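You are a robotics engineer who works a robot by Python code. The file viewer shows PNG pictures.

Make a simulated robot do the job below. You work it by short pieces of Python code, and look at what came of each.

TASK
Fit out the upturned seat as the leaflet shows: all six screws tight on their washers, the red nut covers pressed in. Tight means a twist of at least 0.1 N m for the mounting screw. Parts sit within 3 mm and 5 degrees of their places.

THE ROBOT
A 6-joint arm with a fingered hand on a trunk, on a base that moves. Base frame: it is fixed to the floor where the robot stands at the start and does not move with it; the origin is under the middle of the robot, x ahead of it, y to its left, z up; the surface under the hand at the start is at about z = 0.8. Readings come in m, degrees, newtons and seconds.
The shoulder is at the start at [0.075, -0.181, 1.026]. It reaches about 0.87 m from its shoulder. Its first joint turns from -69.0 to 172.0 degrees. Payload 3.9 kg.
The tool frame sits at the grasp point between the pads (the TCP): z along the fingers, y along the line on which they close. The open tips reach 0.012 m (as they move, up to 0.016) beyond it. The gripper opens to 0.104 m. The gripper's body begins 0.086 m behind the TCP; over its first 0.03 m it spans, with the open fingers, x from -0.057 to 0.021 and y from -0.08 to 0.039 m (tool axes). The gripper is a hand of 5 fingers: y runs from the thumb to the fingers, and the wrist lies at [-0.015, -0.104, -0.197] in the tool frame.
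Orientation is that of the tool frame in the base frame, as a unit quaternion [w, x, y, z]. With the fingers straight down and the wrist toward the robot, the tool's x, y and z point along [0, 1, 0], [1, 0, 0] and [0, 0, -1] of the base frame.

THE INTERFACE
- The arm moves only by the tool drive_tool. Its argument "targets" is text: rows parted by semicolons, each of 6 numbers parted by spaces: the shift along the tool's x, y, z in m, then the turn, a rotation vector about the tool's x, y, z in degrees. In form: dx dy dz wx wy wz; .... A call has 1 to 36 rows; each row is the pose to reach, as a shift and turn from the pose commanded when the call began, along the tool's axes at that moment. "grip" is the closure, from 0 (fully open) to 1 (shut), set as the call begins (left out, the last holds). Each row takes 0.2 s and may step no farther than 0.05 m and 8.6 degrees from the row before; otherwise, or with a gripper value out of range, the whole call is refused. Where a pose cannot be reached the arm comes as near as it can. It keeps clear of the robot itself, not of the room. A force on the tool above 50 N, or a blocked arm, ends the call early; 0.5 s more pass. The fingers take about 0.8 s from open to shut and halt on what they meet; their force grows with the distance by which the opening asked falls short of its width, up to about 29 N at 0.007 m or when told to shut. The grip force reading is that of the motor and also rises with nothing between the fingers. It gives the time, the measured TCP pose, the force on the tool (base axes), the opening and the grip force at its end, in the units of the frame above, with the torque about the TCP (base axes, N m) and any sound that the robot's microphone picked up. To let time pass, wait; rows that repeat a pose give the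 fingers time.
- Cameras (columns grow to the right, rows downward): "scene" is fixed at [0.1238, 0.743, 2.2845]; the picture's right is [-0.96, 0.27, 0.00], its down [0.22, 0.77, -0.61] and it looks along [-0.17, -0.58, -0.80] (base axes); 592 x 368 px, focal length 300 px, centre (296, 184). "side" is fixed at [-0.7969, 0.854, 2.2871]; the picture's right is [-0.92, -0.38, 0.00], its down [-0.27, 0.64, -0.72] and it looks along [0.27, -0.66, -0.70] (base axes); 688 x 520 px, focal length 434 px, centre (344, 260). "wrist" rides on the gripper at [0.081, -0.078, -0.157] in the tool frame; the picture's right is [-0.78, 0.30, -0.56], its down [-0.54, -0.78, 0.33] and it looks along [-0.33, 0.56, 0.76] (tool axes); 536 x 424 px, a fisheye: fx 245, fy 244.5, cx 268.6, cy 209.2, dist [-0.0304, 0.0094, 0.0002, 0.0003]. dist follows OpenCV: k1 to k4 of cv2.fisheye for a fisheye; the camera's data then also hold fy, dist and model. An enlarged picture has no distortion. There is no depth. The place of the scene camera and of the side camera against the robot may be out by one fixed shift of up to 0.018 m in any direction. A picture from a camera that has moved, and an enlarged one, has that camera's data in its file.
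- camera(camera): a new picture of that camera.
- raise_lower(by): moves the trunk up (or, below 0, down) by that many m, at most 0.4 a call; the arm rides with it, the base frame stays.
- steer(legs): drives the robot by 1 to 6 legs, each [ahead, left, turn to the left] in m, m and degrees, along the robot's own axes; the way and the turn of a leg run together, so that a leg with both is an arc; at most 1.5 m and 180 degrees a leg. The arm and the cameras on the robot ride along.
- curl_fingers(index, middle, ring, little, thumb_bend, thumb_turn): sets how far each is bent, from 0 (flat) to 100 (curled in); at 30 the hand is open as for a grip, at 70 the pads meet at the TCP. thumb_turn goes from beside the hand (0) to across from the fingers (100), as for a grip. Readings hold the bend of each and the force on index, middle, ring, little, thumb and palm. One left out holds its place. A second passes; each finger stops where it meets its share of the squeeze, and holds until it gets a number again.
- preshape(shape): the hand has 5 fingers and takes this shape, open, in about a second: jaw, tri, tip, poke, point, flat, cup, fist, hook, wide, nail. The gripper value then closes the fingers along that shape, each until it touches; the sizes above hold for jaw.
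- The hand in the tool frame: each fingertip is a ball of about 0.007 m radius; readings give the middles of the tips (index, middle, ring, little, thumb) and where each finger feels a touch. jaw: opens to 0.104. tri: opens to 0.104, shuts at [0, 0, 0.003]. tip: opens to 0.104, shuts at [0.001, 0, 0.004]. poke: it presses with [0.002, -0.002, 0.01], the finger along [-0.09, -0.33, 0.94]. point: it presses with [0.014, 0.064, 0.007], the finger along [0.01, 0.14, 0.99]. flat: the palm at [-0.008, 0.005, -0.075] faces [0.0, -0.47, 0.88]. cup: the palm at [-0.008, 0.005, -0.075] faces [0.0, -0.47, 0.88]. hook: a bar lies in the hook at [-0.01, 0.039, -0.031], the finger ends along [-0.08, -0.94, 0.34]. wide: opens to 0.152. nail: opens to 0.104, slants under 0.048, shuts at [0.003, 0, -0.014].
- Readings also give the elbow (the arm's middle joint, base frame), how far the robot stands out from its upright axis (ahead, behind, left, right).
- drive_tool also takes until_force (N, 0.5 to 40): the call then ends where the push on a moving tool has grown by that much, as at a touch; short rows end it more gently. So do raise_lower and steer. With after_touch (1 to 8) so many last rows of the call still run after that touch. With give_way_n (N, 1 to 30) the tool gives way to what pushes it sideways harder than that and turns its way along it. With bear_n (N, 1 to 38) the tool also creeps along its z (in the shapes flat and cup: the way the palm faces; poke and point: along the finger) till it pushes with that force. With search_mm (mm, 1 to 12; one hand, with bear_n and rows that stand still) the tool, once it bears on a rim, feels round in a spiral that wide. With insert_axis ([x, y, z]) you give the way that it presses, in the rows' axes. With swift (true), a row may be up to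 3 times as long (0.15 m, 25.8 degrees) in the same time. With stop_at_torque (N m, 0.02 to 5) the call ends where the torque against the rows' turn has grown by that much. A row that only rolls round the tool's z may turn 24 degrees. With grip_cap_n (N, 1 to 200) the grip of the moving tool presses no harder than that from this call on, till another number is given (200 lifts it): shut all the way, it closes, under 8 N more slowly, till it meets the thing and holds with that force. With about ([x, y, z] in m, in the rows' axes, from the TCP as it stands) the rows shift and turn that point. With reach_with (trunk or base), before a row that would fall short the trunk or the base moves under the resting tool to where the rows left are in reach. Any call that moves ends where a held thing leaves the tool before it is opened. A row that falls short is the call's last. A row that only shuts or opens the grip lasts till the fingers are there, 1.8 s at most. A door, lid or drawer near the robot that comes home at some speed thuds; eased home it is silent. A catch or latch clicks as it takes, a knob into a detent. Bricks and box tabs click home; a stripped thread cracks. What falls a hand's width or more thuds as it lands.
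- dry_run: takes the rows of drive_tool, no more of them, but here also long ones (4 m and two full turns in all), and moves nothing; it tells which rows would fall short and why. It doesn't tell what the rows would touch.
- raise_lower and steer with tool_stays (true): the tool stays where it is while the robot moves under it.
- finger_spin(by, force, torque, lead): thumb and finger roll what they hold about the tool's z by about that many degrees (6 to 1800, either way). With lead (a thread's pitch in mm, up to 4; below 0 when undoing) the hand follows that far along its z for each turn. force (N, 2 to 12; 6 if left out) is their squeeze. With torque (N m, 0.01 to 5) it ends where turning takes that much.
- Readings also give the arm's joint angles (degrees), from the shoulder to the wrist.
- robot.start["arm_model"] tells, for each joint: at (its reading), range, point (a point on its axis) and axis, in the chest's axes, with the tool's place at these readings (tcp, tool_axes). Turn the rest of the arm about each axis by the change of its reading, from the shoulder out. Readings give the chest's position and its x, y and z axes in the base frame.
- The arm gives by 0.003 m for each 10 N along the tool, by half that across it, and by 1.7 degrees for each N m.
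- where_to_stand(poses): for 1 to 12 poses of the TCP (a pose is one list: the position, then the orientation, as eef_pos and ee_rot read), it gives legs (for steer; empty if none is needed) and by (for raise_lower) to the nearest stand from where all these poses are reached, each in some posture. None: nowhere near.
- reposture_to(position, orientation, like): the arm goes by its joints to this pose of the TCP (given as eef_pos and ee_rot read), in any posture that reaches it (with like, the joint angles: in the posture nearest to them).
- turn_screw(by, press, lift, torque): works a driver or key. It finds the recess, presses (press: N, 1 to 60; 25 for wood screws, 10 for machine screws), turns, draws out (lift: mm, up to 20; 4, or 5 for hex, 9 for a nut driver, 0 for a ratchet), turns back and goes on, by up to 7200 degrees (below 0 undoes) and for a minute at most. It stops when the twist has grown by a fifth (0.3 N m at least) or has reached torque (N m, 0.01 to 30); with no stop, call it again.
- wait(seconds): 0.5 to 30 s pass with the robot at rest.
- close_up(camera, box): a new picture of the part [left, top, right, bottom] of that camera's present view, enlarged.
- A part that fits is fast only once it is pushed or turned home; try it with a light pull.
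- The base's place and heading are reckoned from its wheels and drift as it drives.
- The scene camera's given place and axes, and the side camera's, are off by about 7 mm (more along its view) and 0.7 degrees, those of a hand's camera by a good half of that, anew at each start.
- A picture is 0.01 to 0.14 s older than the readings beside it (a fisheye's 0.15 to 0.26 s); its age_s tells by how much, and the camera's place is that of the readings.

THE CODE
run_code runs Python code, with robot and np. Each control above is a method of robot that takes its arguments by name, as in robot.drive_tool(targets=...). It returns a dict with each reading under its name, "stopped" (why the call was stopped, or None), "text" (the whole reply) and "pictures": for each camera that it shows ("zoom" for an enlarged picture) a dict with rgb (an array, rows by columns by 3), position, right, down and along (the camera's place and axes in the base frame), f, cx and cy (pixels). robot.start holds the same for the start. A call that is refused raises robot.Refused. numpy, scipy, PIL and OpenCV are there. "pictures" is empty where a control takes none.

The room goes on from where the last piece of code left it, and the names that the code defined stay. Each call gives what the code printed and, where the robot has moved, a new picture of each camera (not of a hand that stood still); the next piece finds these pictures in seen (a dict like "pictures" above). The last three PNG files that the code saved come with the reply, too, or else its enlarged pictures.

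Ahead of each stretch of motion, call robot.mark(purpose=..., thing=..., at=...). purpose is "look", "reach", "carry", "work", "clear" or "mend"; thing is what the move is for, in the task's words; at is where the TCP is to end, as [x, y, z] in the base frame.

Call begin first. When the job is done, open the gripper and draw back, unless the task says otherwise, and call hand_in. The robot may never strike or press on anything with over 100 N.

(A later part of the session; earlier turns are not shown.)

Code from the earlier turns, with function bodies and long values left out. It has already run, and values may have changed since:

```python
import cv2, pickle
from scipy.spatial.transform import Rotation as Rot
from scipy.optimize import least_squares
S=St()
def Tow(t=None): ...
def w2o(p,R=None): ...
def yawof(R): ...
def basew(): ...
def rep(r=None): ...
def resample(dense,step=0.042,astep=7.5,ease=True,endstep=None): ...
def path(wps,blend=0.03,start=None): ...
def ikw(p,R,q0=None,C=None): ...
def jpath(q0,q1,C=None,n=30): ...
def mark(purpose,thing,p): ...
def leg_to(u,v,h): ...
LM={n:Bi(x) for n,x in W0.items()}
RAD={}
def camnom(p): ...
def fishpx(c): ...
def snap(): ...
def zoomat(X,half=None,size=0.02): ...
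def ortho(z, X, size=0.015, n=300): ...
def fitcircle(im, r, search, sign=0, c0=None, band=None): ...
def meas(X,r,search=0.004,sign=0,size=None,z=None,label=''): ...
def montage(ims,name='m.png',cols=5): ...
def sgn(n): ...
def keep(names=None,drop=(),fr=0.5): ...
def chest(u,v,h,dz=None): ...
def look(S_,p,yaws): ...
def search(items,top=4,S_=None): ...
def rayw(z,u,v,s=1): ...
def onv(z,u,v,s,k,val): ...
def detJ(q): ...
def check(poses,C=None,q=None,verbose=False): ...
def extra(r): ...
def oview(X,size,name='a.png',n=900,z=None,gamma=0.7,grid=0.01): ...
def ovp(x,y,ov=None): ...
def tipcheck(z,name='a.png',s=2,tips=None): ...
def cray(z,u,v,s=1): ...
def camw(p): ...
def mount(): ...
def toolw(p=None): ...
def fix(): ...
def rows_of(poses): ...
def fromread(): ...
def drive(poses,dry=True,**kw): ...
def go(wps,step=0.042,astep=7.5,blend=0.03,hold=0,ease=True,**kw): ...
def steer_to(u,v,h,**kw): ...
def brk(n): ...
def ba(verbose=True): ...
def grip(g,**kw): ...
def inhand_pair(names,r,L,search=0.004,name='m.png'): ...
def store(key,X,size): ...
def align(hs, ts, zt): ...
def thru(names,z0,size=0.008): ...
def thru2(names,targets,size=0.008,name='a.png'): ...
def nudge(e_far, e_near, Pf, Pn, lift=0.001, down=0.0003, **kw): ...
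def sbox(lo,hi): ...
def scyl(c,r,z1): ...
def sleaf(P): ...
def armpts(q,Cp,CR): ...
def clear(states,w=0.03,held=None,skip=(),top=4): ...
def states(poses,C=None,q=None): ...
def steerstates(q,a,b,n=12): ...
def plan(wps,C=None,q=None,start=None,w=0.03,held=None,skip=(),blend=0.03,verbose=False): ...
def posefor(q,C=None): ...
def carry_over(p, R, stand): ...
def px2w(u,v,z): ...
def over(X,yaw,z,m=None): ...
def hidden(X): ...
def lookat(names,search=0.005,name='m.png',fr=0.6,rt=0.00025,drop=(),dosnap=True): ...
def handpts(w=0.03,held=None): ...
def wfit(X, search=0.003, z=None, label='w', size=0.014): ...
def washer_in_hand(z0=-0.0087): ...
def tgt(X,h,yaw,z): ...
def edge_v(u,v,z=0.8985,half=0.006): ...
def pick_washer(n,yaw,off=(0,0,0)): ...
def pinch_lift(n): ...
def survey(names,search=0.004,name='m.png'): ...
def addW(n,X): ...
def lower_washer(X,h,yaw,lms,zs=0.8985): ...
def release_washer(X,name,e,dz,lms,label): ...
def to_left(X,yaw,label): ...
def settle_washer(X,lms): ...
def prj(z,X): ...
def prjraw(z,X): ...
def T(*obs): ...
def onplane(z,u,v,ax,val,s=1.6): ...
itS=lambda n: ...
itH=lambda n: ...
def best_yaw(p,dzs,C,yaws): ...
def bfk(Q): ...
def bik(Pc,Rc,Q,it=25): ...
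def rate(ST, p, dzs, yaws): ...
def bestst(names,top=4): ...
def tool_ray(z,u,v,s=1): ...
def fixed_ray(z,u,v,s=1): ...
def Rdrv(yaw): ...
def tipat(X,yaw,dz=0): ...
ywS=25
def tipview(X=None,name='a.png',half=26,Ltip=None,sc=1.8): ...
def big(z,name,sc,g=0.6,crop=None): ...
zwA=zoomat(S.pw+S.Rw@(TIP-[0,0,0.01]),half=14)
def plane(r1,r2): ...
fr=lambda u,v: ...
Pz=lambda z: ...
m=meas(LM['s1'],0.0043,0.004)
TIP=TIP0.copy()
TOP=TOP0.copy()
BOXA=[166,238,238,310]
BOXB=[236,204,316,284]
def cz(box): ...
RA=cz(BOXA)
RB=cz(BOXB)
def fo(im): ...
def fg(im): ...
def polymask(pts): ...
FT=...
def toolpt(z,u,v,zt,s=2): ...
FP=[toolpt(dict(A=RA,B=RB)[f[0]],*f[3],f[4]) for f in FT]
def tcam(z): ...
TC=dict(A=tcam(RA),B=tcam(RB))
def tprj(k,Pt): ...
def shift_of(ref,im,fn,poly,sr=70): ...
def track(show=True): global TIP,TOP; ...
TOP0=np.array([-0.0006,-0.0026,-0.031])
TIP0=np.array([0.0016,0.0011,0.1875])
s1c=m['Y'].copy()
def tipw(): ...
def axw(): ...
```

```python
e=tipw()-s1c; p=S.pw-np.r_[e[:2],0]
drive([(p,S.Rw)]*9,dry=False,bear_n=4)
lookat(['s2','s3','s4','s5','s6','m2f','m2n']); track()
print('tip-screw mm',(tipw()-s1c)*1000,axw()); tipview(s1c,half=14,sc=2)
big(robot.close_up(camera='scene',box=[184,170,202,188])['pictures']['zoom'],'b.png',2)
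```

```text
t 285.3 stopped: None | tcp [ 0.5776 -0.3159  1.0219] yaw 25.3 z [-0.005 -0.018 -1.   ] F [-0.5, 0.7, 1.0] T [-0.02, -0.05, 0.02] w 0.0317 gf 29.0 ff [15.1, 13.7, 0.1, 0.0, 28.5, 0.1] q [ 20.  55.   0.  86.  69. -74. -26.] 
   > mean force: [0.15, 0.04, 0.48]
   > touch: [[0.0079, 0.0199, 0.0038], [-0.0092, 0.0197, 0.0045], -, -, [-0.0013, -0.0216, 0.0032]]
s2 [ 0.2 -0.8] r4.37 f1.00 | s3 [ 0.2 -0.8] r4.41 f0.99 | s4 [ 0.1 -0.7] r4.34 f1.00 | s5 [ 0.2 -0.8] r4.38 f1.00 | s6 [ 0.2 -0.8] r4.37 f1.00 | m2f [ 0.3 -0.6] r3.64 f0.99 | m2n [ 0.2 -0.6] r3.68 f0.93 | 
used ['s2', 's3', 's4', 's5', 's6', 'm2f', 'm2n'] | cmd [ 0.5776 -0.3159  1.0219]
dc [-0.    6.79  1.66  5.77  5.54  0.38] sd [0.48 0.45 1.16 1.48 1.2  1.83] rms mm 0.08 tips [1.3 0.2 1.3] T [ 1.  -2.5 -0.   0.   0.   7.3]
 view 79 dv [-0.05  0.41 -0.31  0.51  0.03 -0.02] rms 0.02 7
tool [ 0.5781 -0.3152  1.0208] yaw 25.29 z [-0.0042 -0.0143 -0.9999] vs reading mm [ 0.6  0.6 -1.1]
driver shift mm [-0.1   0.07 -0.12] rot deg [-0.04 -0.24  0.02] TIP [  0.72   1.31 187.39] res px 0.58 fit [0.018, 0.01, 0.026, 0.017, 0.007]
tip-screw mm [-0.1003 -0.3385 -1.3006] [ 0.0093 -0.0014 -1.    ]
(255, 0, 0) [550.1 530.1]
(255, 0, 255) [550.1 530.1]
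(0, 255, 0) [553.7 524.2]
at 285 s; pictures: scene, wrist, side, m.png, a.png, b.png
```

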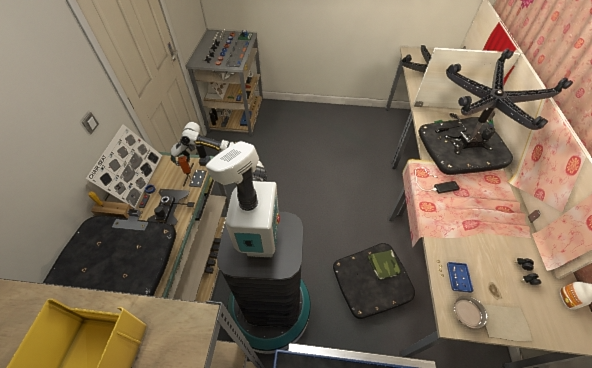

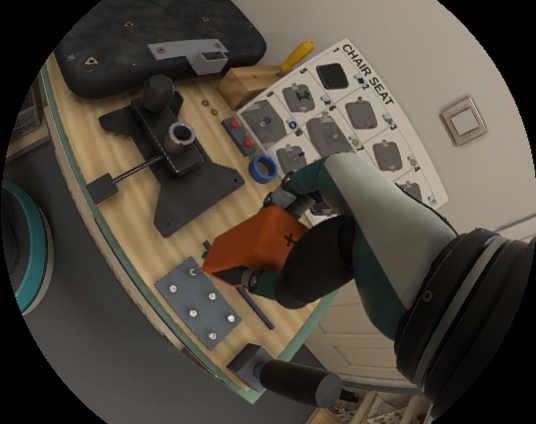

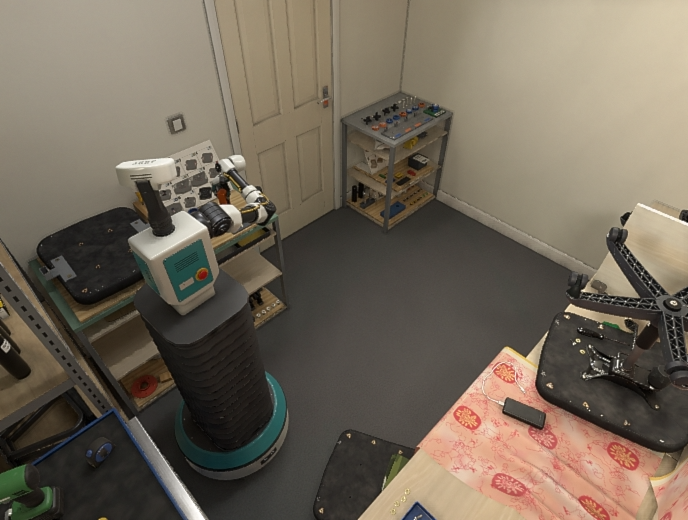

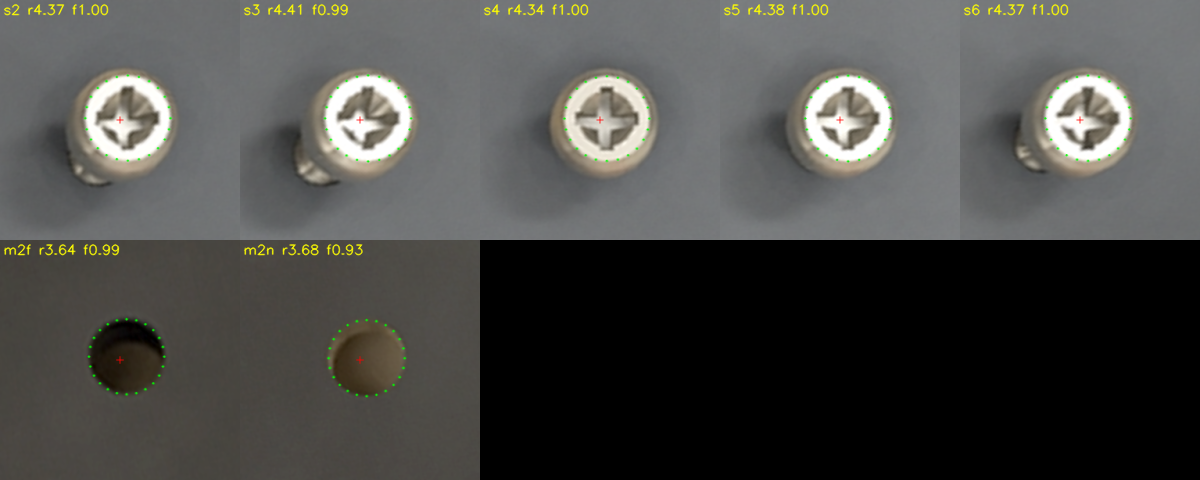

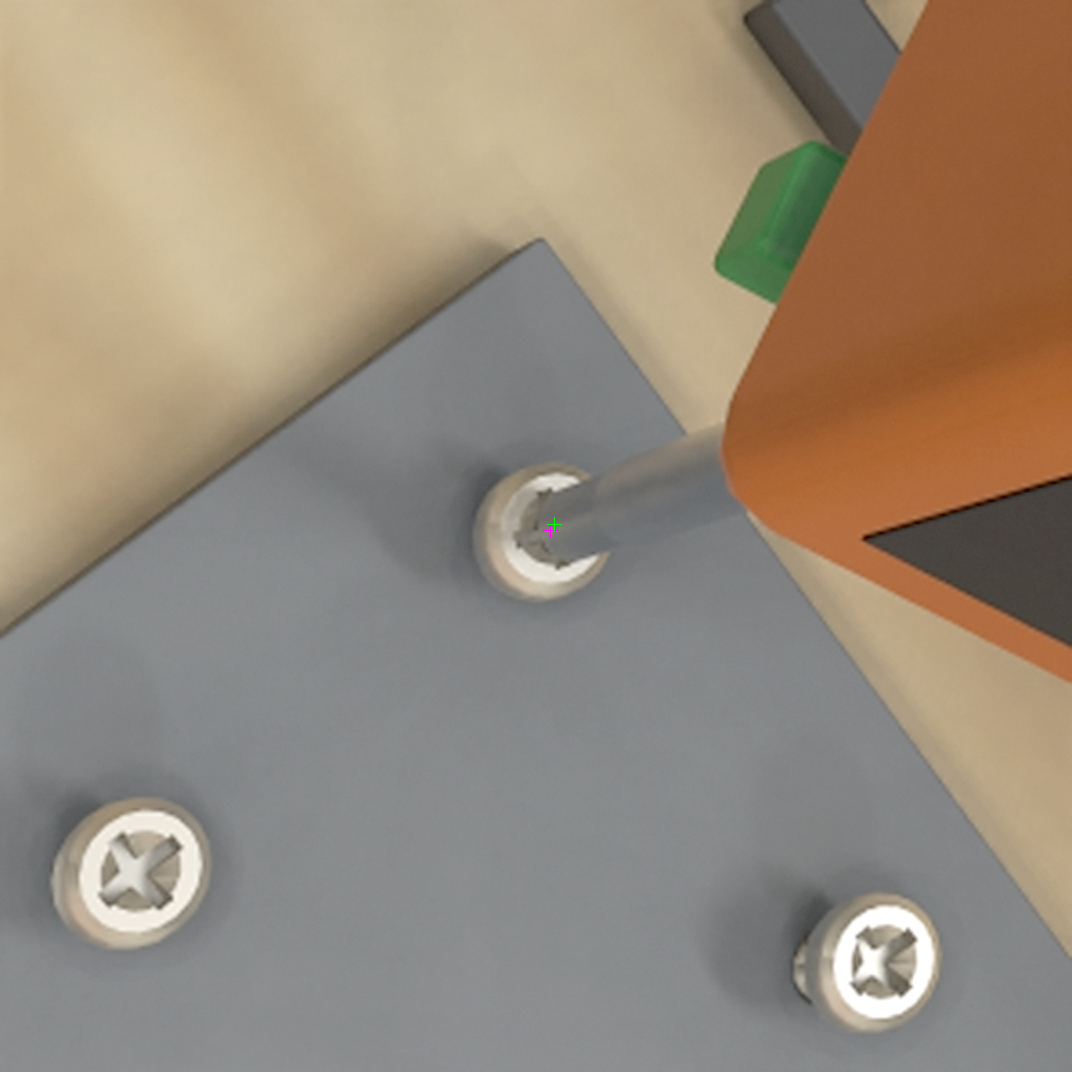

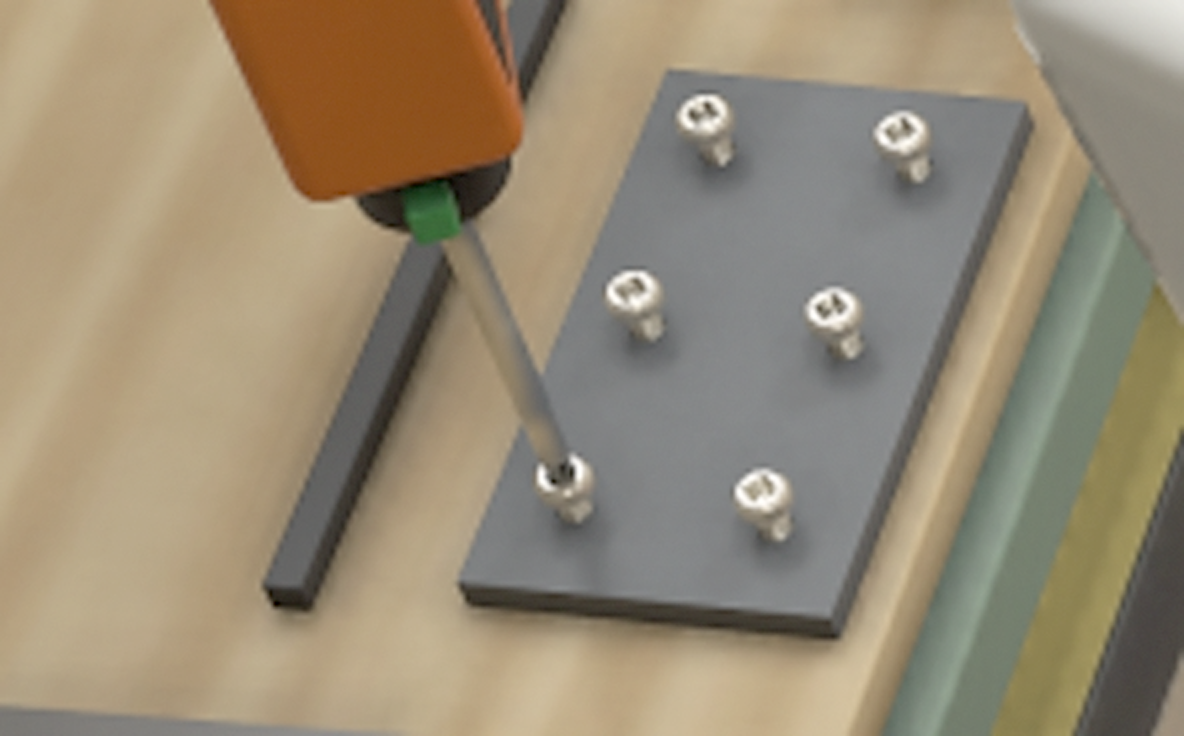

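```python
p=S.pw-[0,0,0.0013]
drive([(p,S.Rw)]*3,dry=False)
lookat(['s2','s3','s4','s5','s6','m2f','m2n']); track()
print('tip-screw mm',(tipw()-s1c)*1000,axw()); tipview(s1c,half=14,sc=2)
```

```text
t 285.9 stopped: None | tcp [ 0.5762 -0.3139  1.0208] yaw 25.3 z [-0.001 -0.019 -1.   ] F [0.2, 0.2, 3.2] T [-0.01, -0.04, 0.03] w 0.0317 gf 29.0 ff [14.9, 13.9, 0.0, 0.0, 28.7, 0.0] q [ 20.  55.   0.  86.  69. -74. -26.] 
   > mean force: [-0.02, 0.45, 3.2]
   > touch: [[0.0075, 0.0201, 0.0039], [-0.0089, 0.0203, 0.0033], -, -, [-0.0019, -0.0226, 0.0025]]
s2 [-0.1 -0.1] r4.36 f1.00 | s3 [-0.2 -0.1] r4.38 f1.00 | s4 [-0.1 -0.2] r4.34 f1.00 | s5 [-0.1 -0.1] r4.35 f1.00 | s6 [-0.1 -0.2] r4.37 f1.00 | m2f [-0.4 -0.2] r3.62 f0.97 | m2n [-0.2 -0.1] r3.67 f0.93 | 
used ['s2', 's3', 's4', 's5', 's6', 'm2f', 'm2n'] | cmd [ 0.5781 -0.3152  1.0195]
dc [-0.02  6.8   1.66  5.8   5.6   0.38] sd [0.48 0.45 1.16 1.48 1.19 1.83] rms mm 0.08 tips [1.3 0.2 1.3] T [ 1.  -2.4 -0.   0.   0.   7.3]
 view 80 dv [-0.23  0.1  -0.25 -0.36 -1.31  0.  ] rms 0.06 7
tool [ 0.5777 -0.315   1.0206] yaw 25.30 z [-0.0025 -0.0173 -0.9998] vs reading mm [ 1.4 -1.  -0.2]
driver shift mm [-0.16  0.11 -0.08] rot deg [ 0.04 -0.47 -0.16] TIP [ -0.09   1.09 187.43] res px 0.64 fit [0.01, 0.012, 0.027, 0.008, 0.011]
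tip-screw mm [-0.0896 -1.4897 -1.5618] [ 0.0114 -0.0086 -0.9999]
(255, 0, 0) [556.3 534.7]
(255, 0, 255) [556.3 534.7]
(0, 255, 0) [552.7 517.4]
at 295 s; pictures: scene, wrist, side, m.png, a.png
```

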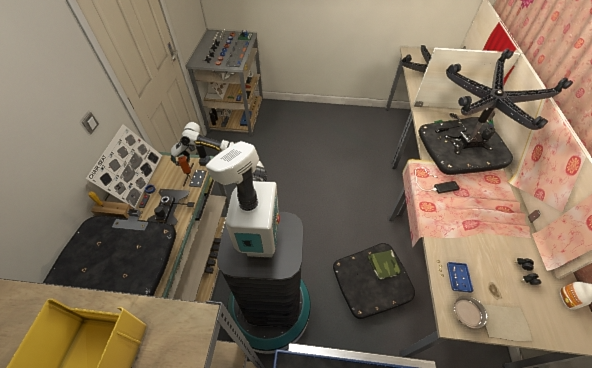

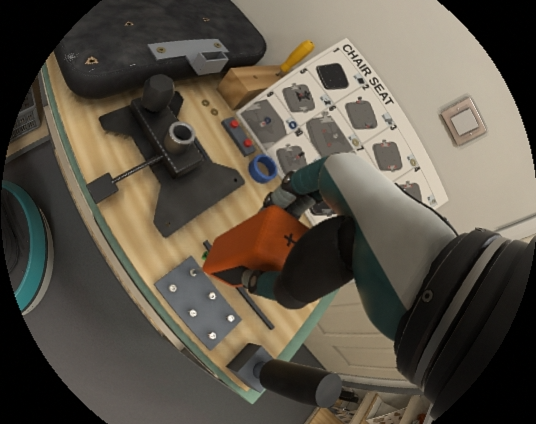

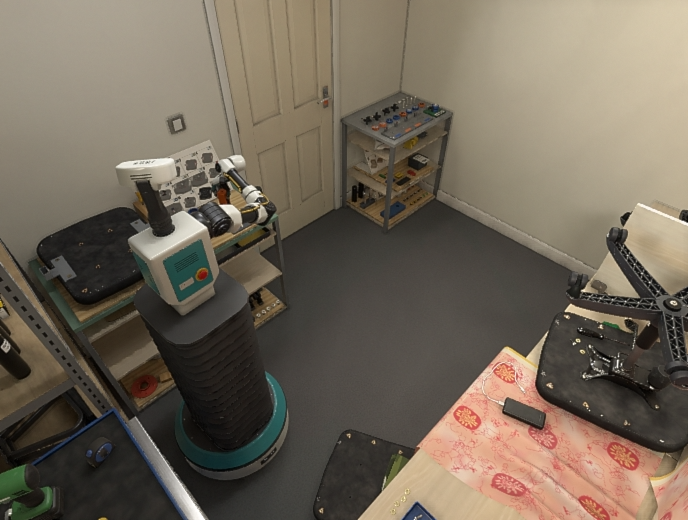

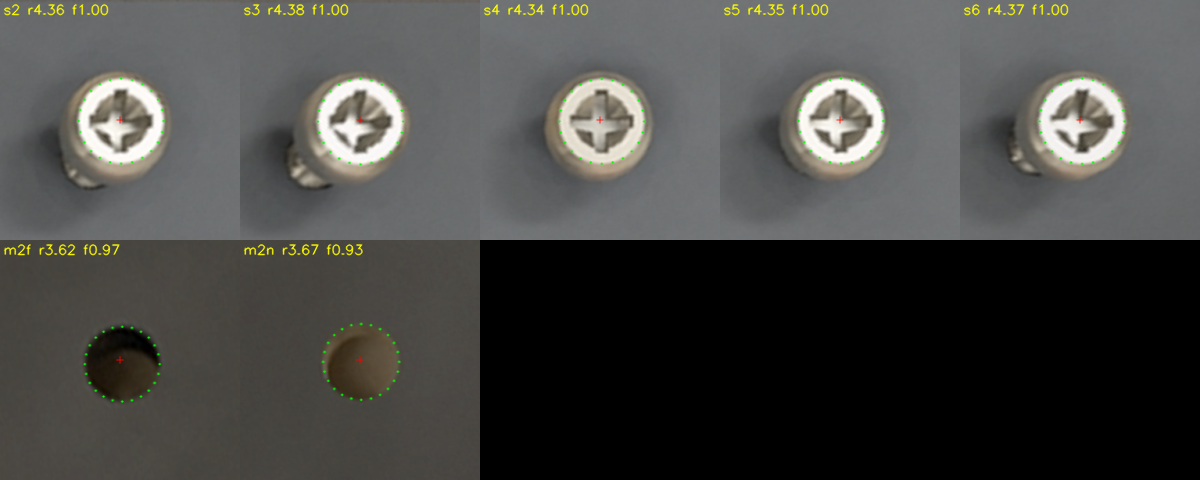

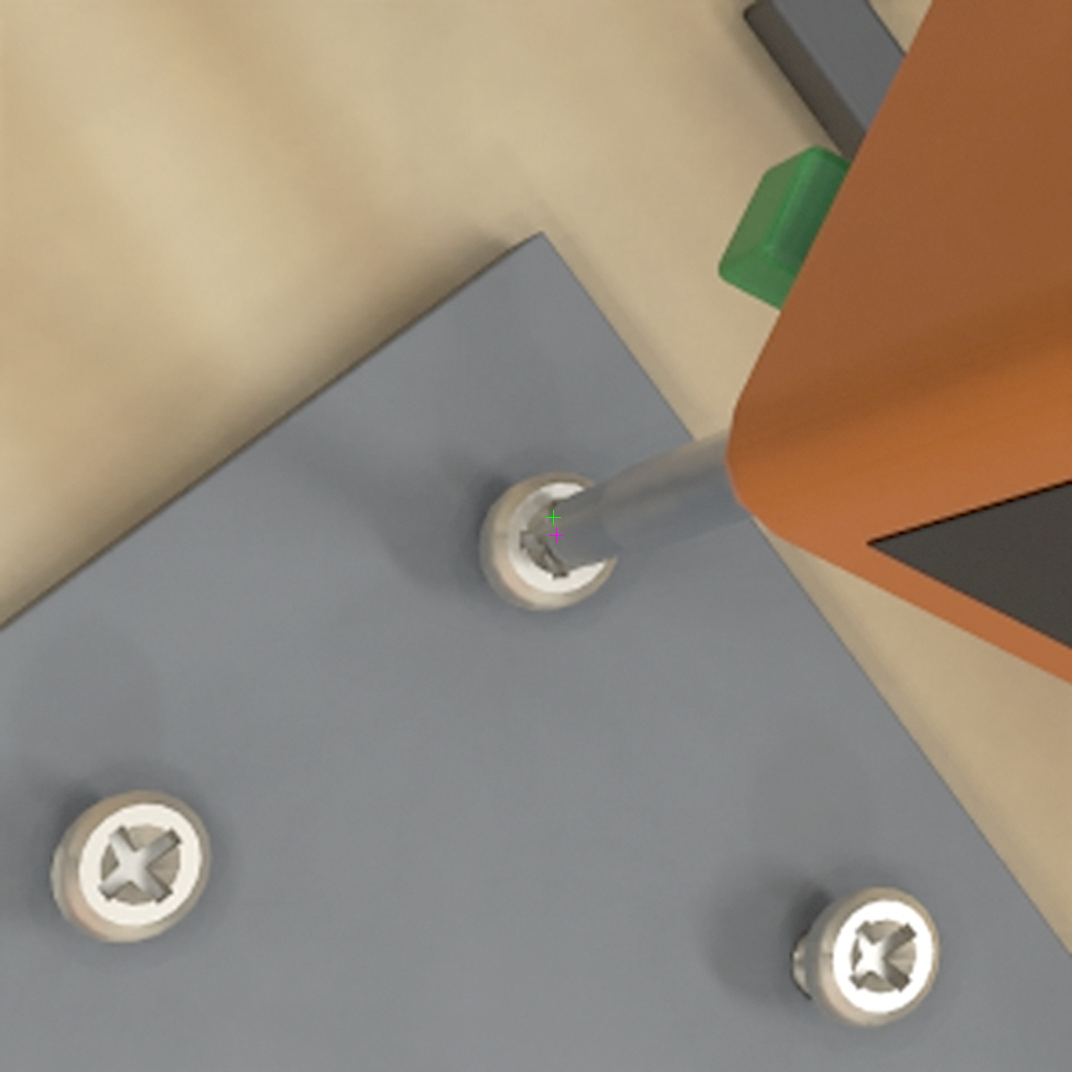

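```python
ims=[]
for k in range(3):
    r_=robot.close_up(camera='wrist',box=[182,260,204,282]); z=r_['pictures']['zoom']; print(r_['text'][:300]); c=268; ims.append(cv2.resize(np.clip(255*(z['rgb'][c-60:c+60,c-60:c+70]/255.)**0.7,0,255).astype('uint8'),None,fx=4,fy=4,interpolation=cv2.INTER_CUBIC))
montage(ims,'a.png')
```

```text
8.16 times; it has an f, cx and cy of its own
8.16 times; it has an f, cx and cy of its own
8.16 times; it has an f, cx and cy of its own
at 299 s; pictures: a.png
```

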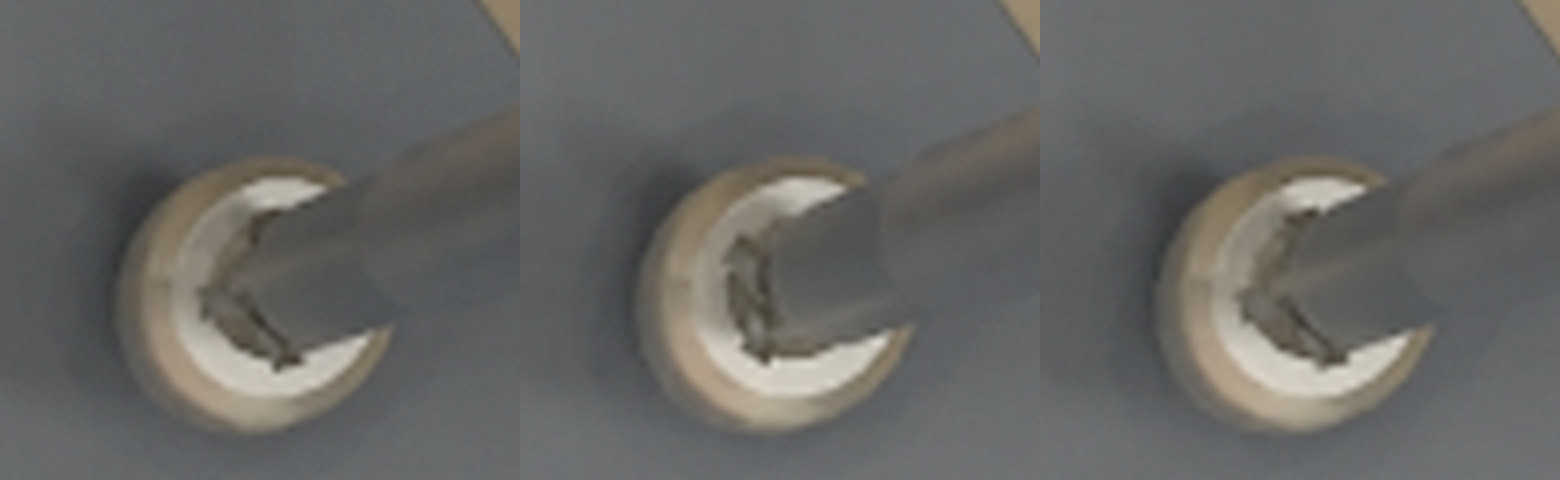

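```python
mark('carry','first screw',S.pw+[0,0,0.035])
p=S.pw+[0.0008,-0.0002,0]; R0=S.Rw
drive([(p+[0,0,z],R0) for z in(0.0015,0.0025,0.004,0.007,0.012,0.02,0.028,0.028,0.028)])
lookat(['s2','s3','s4','s5','s6','m2f','m2n']); track()
print('tip-screw mm',(tipw()-LM['s1'])*1000,axw()); tipview(None,half=14,sc=2,Ltip=0.019)
big(robot.close_up(camera='scene',box=[184,170,202,188])['pictures']['zoom'],'b.png',2)
```

```text
t 301.8 stopped: None | tcp [ 0.5784 -0.3152  1.0466] yaw 25.3 z [-0.005 -0.018 -1.   ] F [-0.1, -0.5, -3.6] T [0.0, -0.01, -0.02] w 0.0317 gf 29.2 ff [15.1, 13.4, 0.0, 0.0, 28.3, 0.1] q [ 22.  57.   0.  87.  70. -77. -24.] 
   > mean force: [0.19, 0.09, -3.07]
   > touch: [[0.0086, 0.0208, 0.0041], [-0.0094, 0.0199, 0.004], -, -, [-0.0006, -0.0221, 0.0031]]
s2 [-1.7  0.6] r4.35 f1.00 | s3 [-1.7  0.4] r4.38 f1.00 | s4 [-1.7  0.6] r4.34 f1.00 | s5 [-1.7  0.6] r4.36 f1.00 | s6 [-1.7  0.4] r4.37 f1.00 | m2f [-1.6  0.5] r3.61 f0.96 | m2n [-1.6  0.5] r3.68 f0.93 | 
used ['s2', 's3', 's4', 's5', 's6', 'm2f', 'm2n'] | cmd [ 0.5785 -0.3152  1.0486]
dc [-0.02  6.8   1.66  5.83  5.6   0.39] sd [0.48 0.45 1.16 1.47 1.19 1.83] rms mm 0.08 tips [1.3 0.2 1.3] T [ 1.2 -2.6 -0.   0.   0.   7.4]
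 view 81 dv [ 1.14 -0.51 -0.25  0.02 -0.94  0.49] rms 0.06 7
tool [ 0.5791 -0.316   1.0459] yaw 25.25 z [-0.0034 -0.0165 -0.9999] vs reading mm [ 0.5 -0.7 -0.6]
driver shift mm [ 0.36 -0.15 -0.34] rot deg [-0.09 -0.13  0.52] TIP [  1.54   1.27 187.16] res px 0.48 fit [0.006, 0.011, 0.019, 0.012, 0.013]
tip-screw mm [ 0.0862  0.0841 24.0184] [ 0.0101 -0.0016 -0.9999]
(255, 0, 0) [618.9 503.1]
(255, 0, 255) [550.4 527.1]
at 302 s; pictures: scene, wrist, side, m.png, a.png, b.png
```

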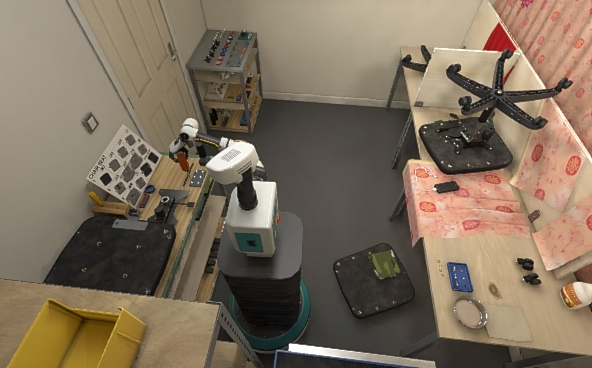

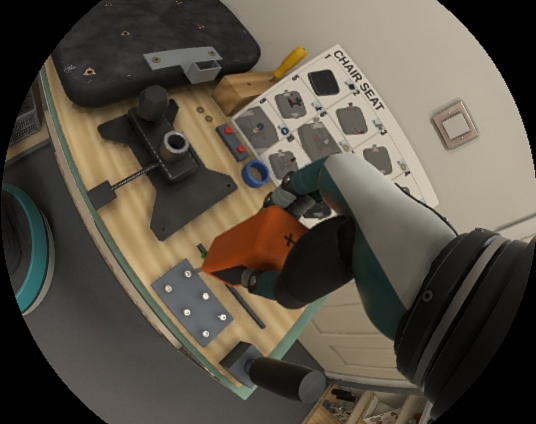

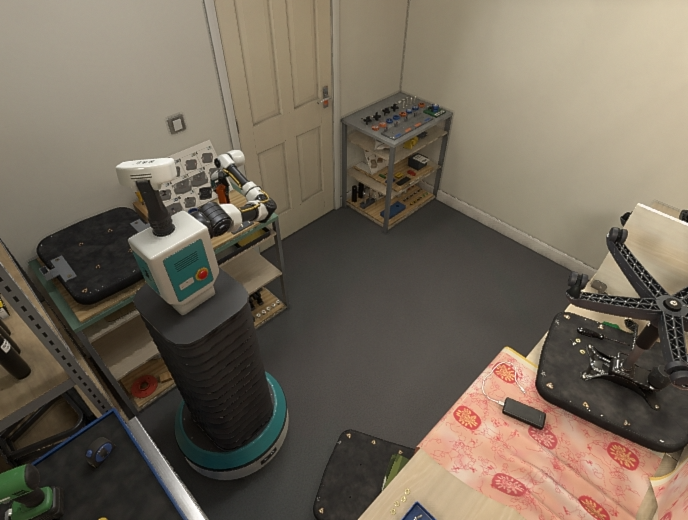

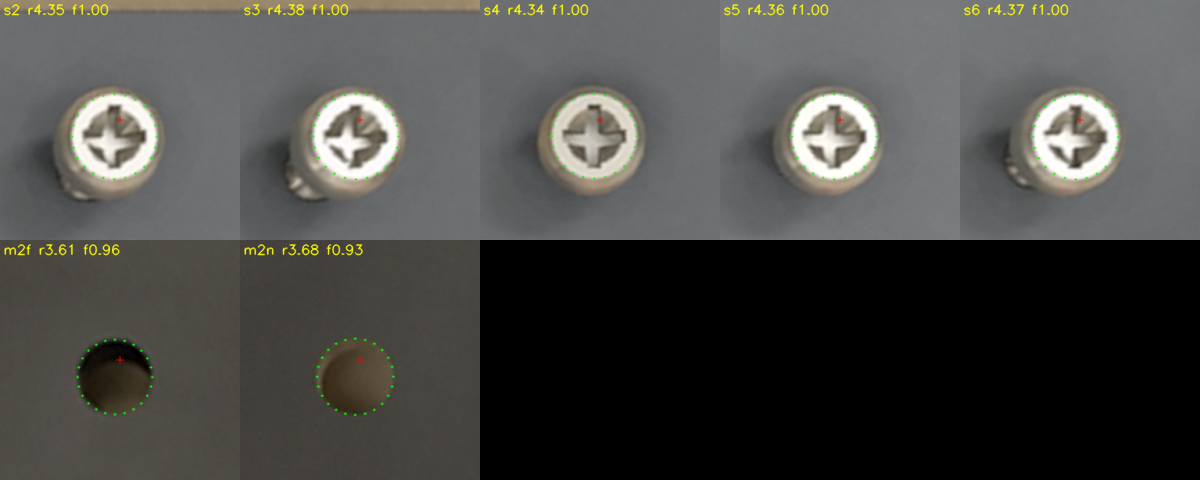

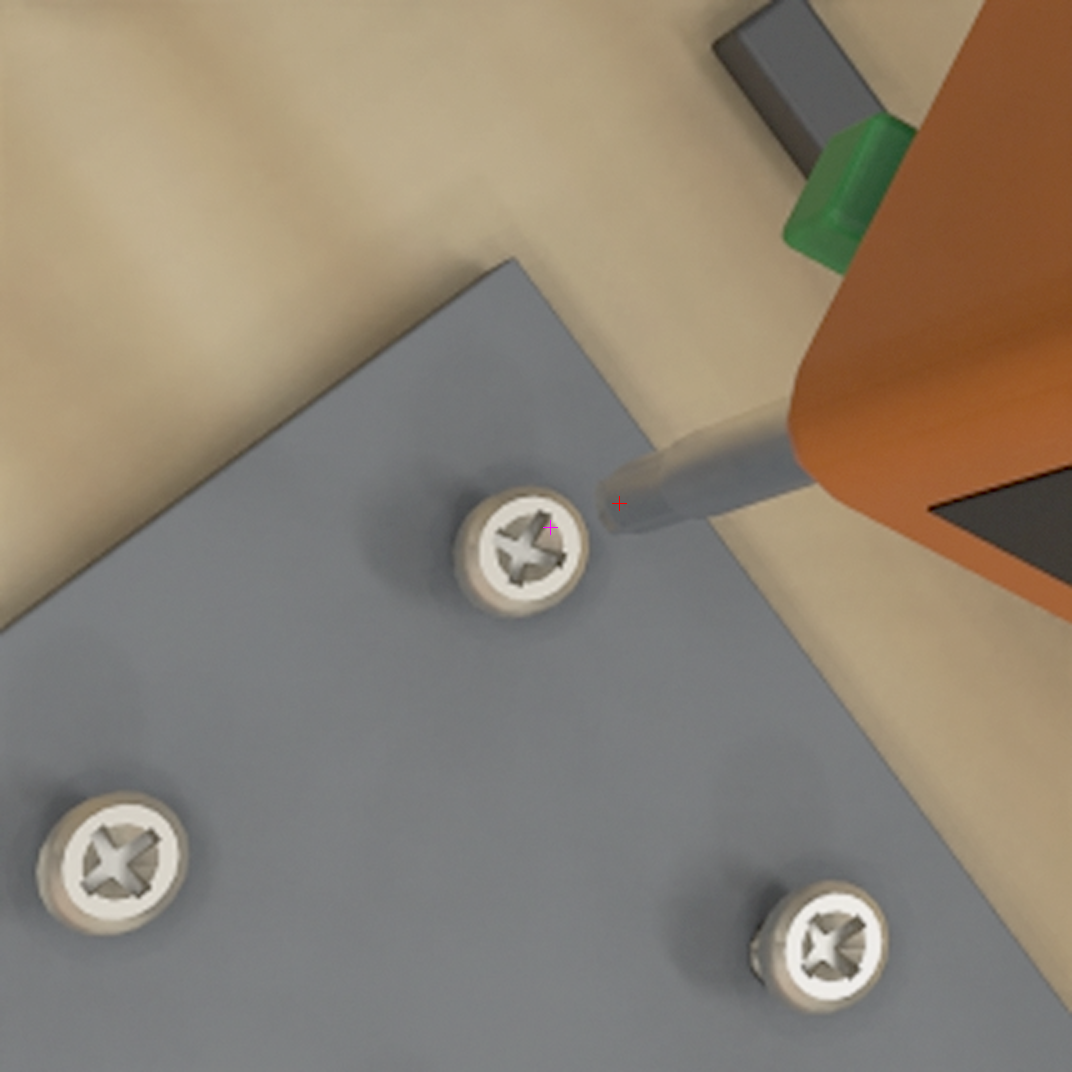

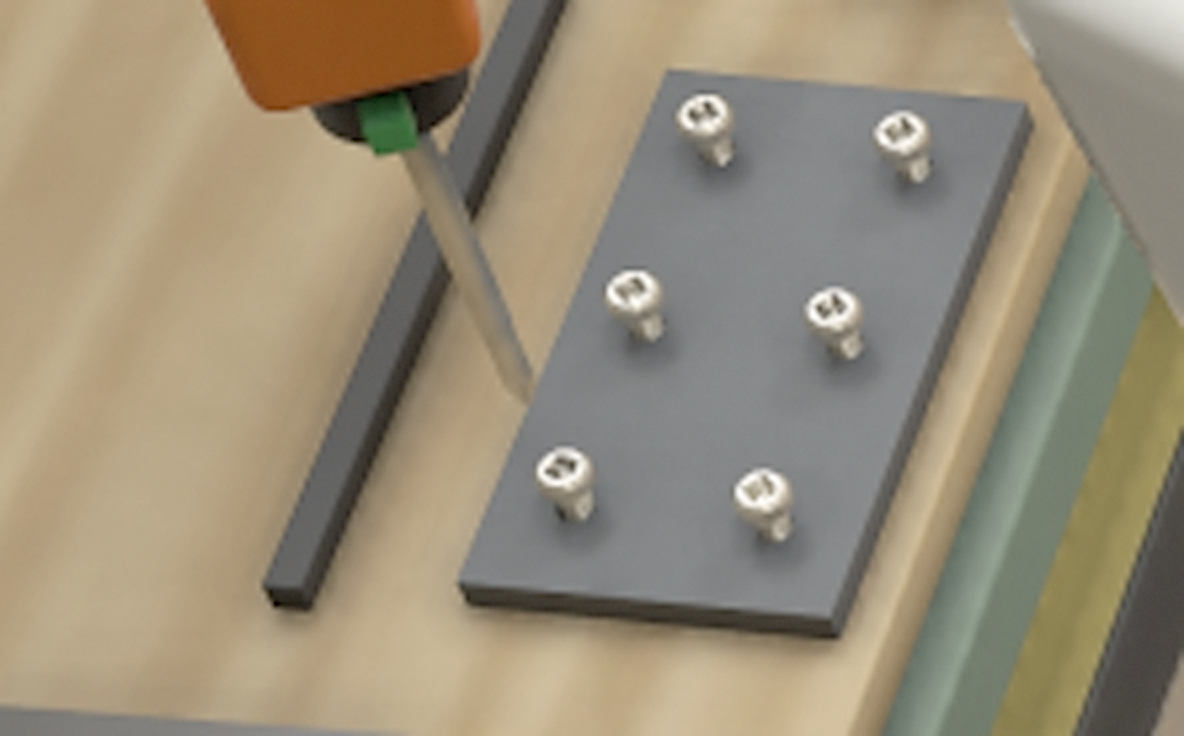

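```python
m=meas(LM['s1'],0.0043,0.004); s1c=m['Y'].copy(); print((s1c-LM['s1'])*1000)
mark('mend','first screw',tipat(s1c,ywS,-0.002)[0])
e=tipw()-s1c; p=S.pw-e+[0,0,0.002]; R0=S.Rw
go([(p,R0)],step=0.012,hold=2)
lookat(['s2','s3','s4','s5','s6','m2f','m2n']); track(); e=tipw()-s1c; print('tip-screw mm',e*1000)
p=S.pw-np.r_[e[:2],0]
drive([(p,S.Rw)]*9,dry=False,bear_n=4)
lookat(['s2','s3','s4','s5','s6','m2f','m2n']); track(); e=tipw()-s1c; print('tip-screw mm',e*1000); tipview(s1c,half=14,sc=2,name='c.png')
e=tipw()-LM['s1']; p=S.pw-np.r_[e[:2],0]*0.7; R0=S.Rw
drive([(p+[0,0,z],R0) for z in(0.0005,0.001,0.0016,0.0022,0.003,0.004,0.0055,0.007,0.009,0.012,0.012,0.012)])
lookat(['s2','s3','s4','s5','s6','m2f','m2n']); track()
print('tip-screw mm',(tipw()-LM['s1'])*1000,axw()); tipview(None,half=14,sc=2,Ltip=0.019)
big(robot.close_up(camera='scene',box=[184,170,202,188])['pictures']['zoom'],'b.png',2)
```

```text
[-0.6799 -0.6882  0.    ]
t 303.2 stopped: None | tcp [ 0.5784 -0.3167  1.0249] yaw 25.3 z [-0.005 -0.018 -1.   ] F [0.3, 0.3, -3.6] T [-0.02, -0.02, 0.03] w 0.0309 gf 29.6 ff [13.9, 14.6, 0.0, 0.0, 28.4, 0.1] q [ 21.  55.   0.  86.  69. -75. -26.] 
   > mean force: [-0.4, 0.06, -3.48]
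   > touch: [[0.009, 0.0206, 0.0044], [-0.0088, 0.0197, 0.0039], -, -, [-0.0004, -0.0223, 0.0027]]
s2 [0.1 0.2] r4.37 f1.00 | s3 [0.1 0.3] r4.39 f1.00 | s4 [0.1 0.2] r4.34 f1.00 | s5 [0.1 0.2] r4.36 f1.00 | s6 [0.1 0.3] r4.36 f1.00 | m2f [-0.1  0.2] r3.63 f0.99 | m2n [-0.   0.2] r3.69 f0.94 | 
used ['s2', 's3', 's4', 's5', 's6', 'm2f', 'm2n'] | cmd [ 0.5783 -0.3167  1.0239]
dc [-0.02  6.8   1.66  5.82  5.61  0.39] sd [0.48 0.45 1.16 1.47 1.18 1.83] rms mm 0.07 tips [1.3 0.2 1.3] T [ 1.2 -2.6 -0.   0.   0.   7.3]
 view 82 dv [-0.1  -0.08  0.28 -0.06  0.04 -0.52] rms 0.03 7
tool [ 0.5786 -0.3165  1.0242] yaw 25.26 z [-0.004  -0.0168 -0.9999] vs reading mm [ 0.2  0.2 -0.6]
driver shift mm [-0.09  0.21  0.5 ] rot deg [ 0.21  0.07 -1.62] TIP [  1.77   0.58 188.  ] res px 1.41 fit [0.012, 0.01, 0.025, 0.027, 0.009]
tip-screw mm [-0.5827  0.0882  1.4615]
t 305.5 stopped: None | tcp [ 0.5789 -0.3165  1.0226] yaw 25.2 z [-0.005 -0.017 -1.   ] F [-0.2, -0.7, 1.4] T [-0.02, -0.01, 0.02] w 0.0313 gf 29.5 ff [14.7, 13.7, 0.0, 0.1, 28.5, 0.1] q [ 21.  55.   0.  85.  69. -75. -26.] 
   > mean force: [0.02, -0.04, 0.5]
   > touch: [[0.009, 0.0199, 0.004], [-0.0093, 0.0204, 0.0042], -, -, [0.0, -0.0226, 0.0032]]
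s2 [0.7 1. ] r4.36 f1.00 | s3 [0.6 0.9] r4.39 f1.00 | s4 [0.6 1.1] r4.34 f1.00 | s5 [0.6 1. ] r4.36 f1.00 | s6 [0.6 0.9] r4.37 f1.00 | m2f [0.6 1. ] r3.63 f0.99 | m2n [0.7 1. ] r3.70 f0.94 | 
used ['s2', 's3', 's4', 's5', 's6', 'm2f', 'm2n'] | cmd [ 0.5789 -0.3165  1.0226]
dc [-0.02  6.81  1.67  5.85  5.62  0.41] sd [0.48 0.45 1.16 1.47 1.18 1.83] rms mm 0.07 tips [1.3 0.2 1.3] T [ 1.1 -2.7 -0.   0.   0.   7.4]
 view 83 dv [-0.71 -1.18 -0.2   0.66 -0.5   0.36] rms 0.05 7
tool [ 0.5785 -0.3164  1.0211] yaw 25.25 z [-0.0044 -0.0159 -0.9999] vs reading mm [-0.4  0.2 -1.5]
driver shift mm [ 0.7   0.03 -0.16] rot deg [-0.03 -0.35 -0.39] TIP [  1.17   1.22 187.35] res px 0.44 fit [0.015, 0.012, 0.028, 0.016, 0.01]
tip-screw mm [ 0.0915  0.079  -1.0446]
(255, 0, 0) [563.4 528.9]
(255, 0, 255) [563.4 528.9]
(0, 255, 0) [567.1 529. ]
t 307.9 stopped: None | tcp [ 0.5782 -0.3162  1.0338] yaw 25.2 z [-0.005 -0.017 -1.   ] F [-0.3, -0.4, -3.3] T [0.0, 0.01, -0.01] w 0.0313 gf 28.9 ff [15.0, 13.3, 0.1, 0.0, 28.4, 0.0] q [ 21.  56.   0.  86.  69. -76. -25.] 
   > mean force: [0.04, 0.22, -2.84]
   > touch: [[0.0091, 0.02, 0.0029], [-0.009, 0.0205, 0.004], -, -, [-0.0002, -0.0217, 0.0031]]
s2 [-1.4 -1.2] r4.37 f1.00 | s3 [-1.4 -1.2] r4.38 f1.00 | s4 [-1.4 -1.1] r4.34 f1.00 | s5 [-1.4 -1.2] r4.36 f1.00 | s6 [-1.4 -1.2] r4.36 f1.00 | m2f [-1.7 -1.1] r3.63 f1.00 | m2n [-1.5 -1.1] r3.67 f0.93 | 
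used ['s2', 's3', 's4', 's5', 's6', 'm2f', 'm2n'] | cmd [ 0.5789 -0.316   1.0331]
dc [-0.03  6.82  1.67  5.89  5.65  0.43] sd [0.48 0.45 1.16 1.46 1.18 1.83] rms mm 0.07 tips [1.3 0.2 1.3] T [ 1.2 -2.7 -0.   0.   0.   7.4]
 view 84 dv [ 0.76  0.65 -0.15  1.1  -1.68 -0.07] rms 0.02 7
tool [ 0.5793 -0.3158  1.0318] yaw 25.22 z [-0.0044 -0.017  -0.9998] vs reading mm [ 0.9  0.3 -2. ]
driver shift mm [ 0.72 -0.05 -0.02] rot deg [ 0.1   0.1  -0.12] TIP [  2.64   0.73 187.48] res px 0.33 fit [0.008, 0.01, 0.02, 0.011, 0.009]
tip-screw mm [-0.8338  0.9426  9.5165] [ 0.0044  0.0002 -1.    ]
(255, 0, 0) [621.  501.7]
(255, 0, 255) [551.8 526. ]
at 308 s; pictures: scene, wrist, side, m.png, a.png, b.png
```

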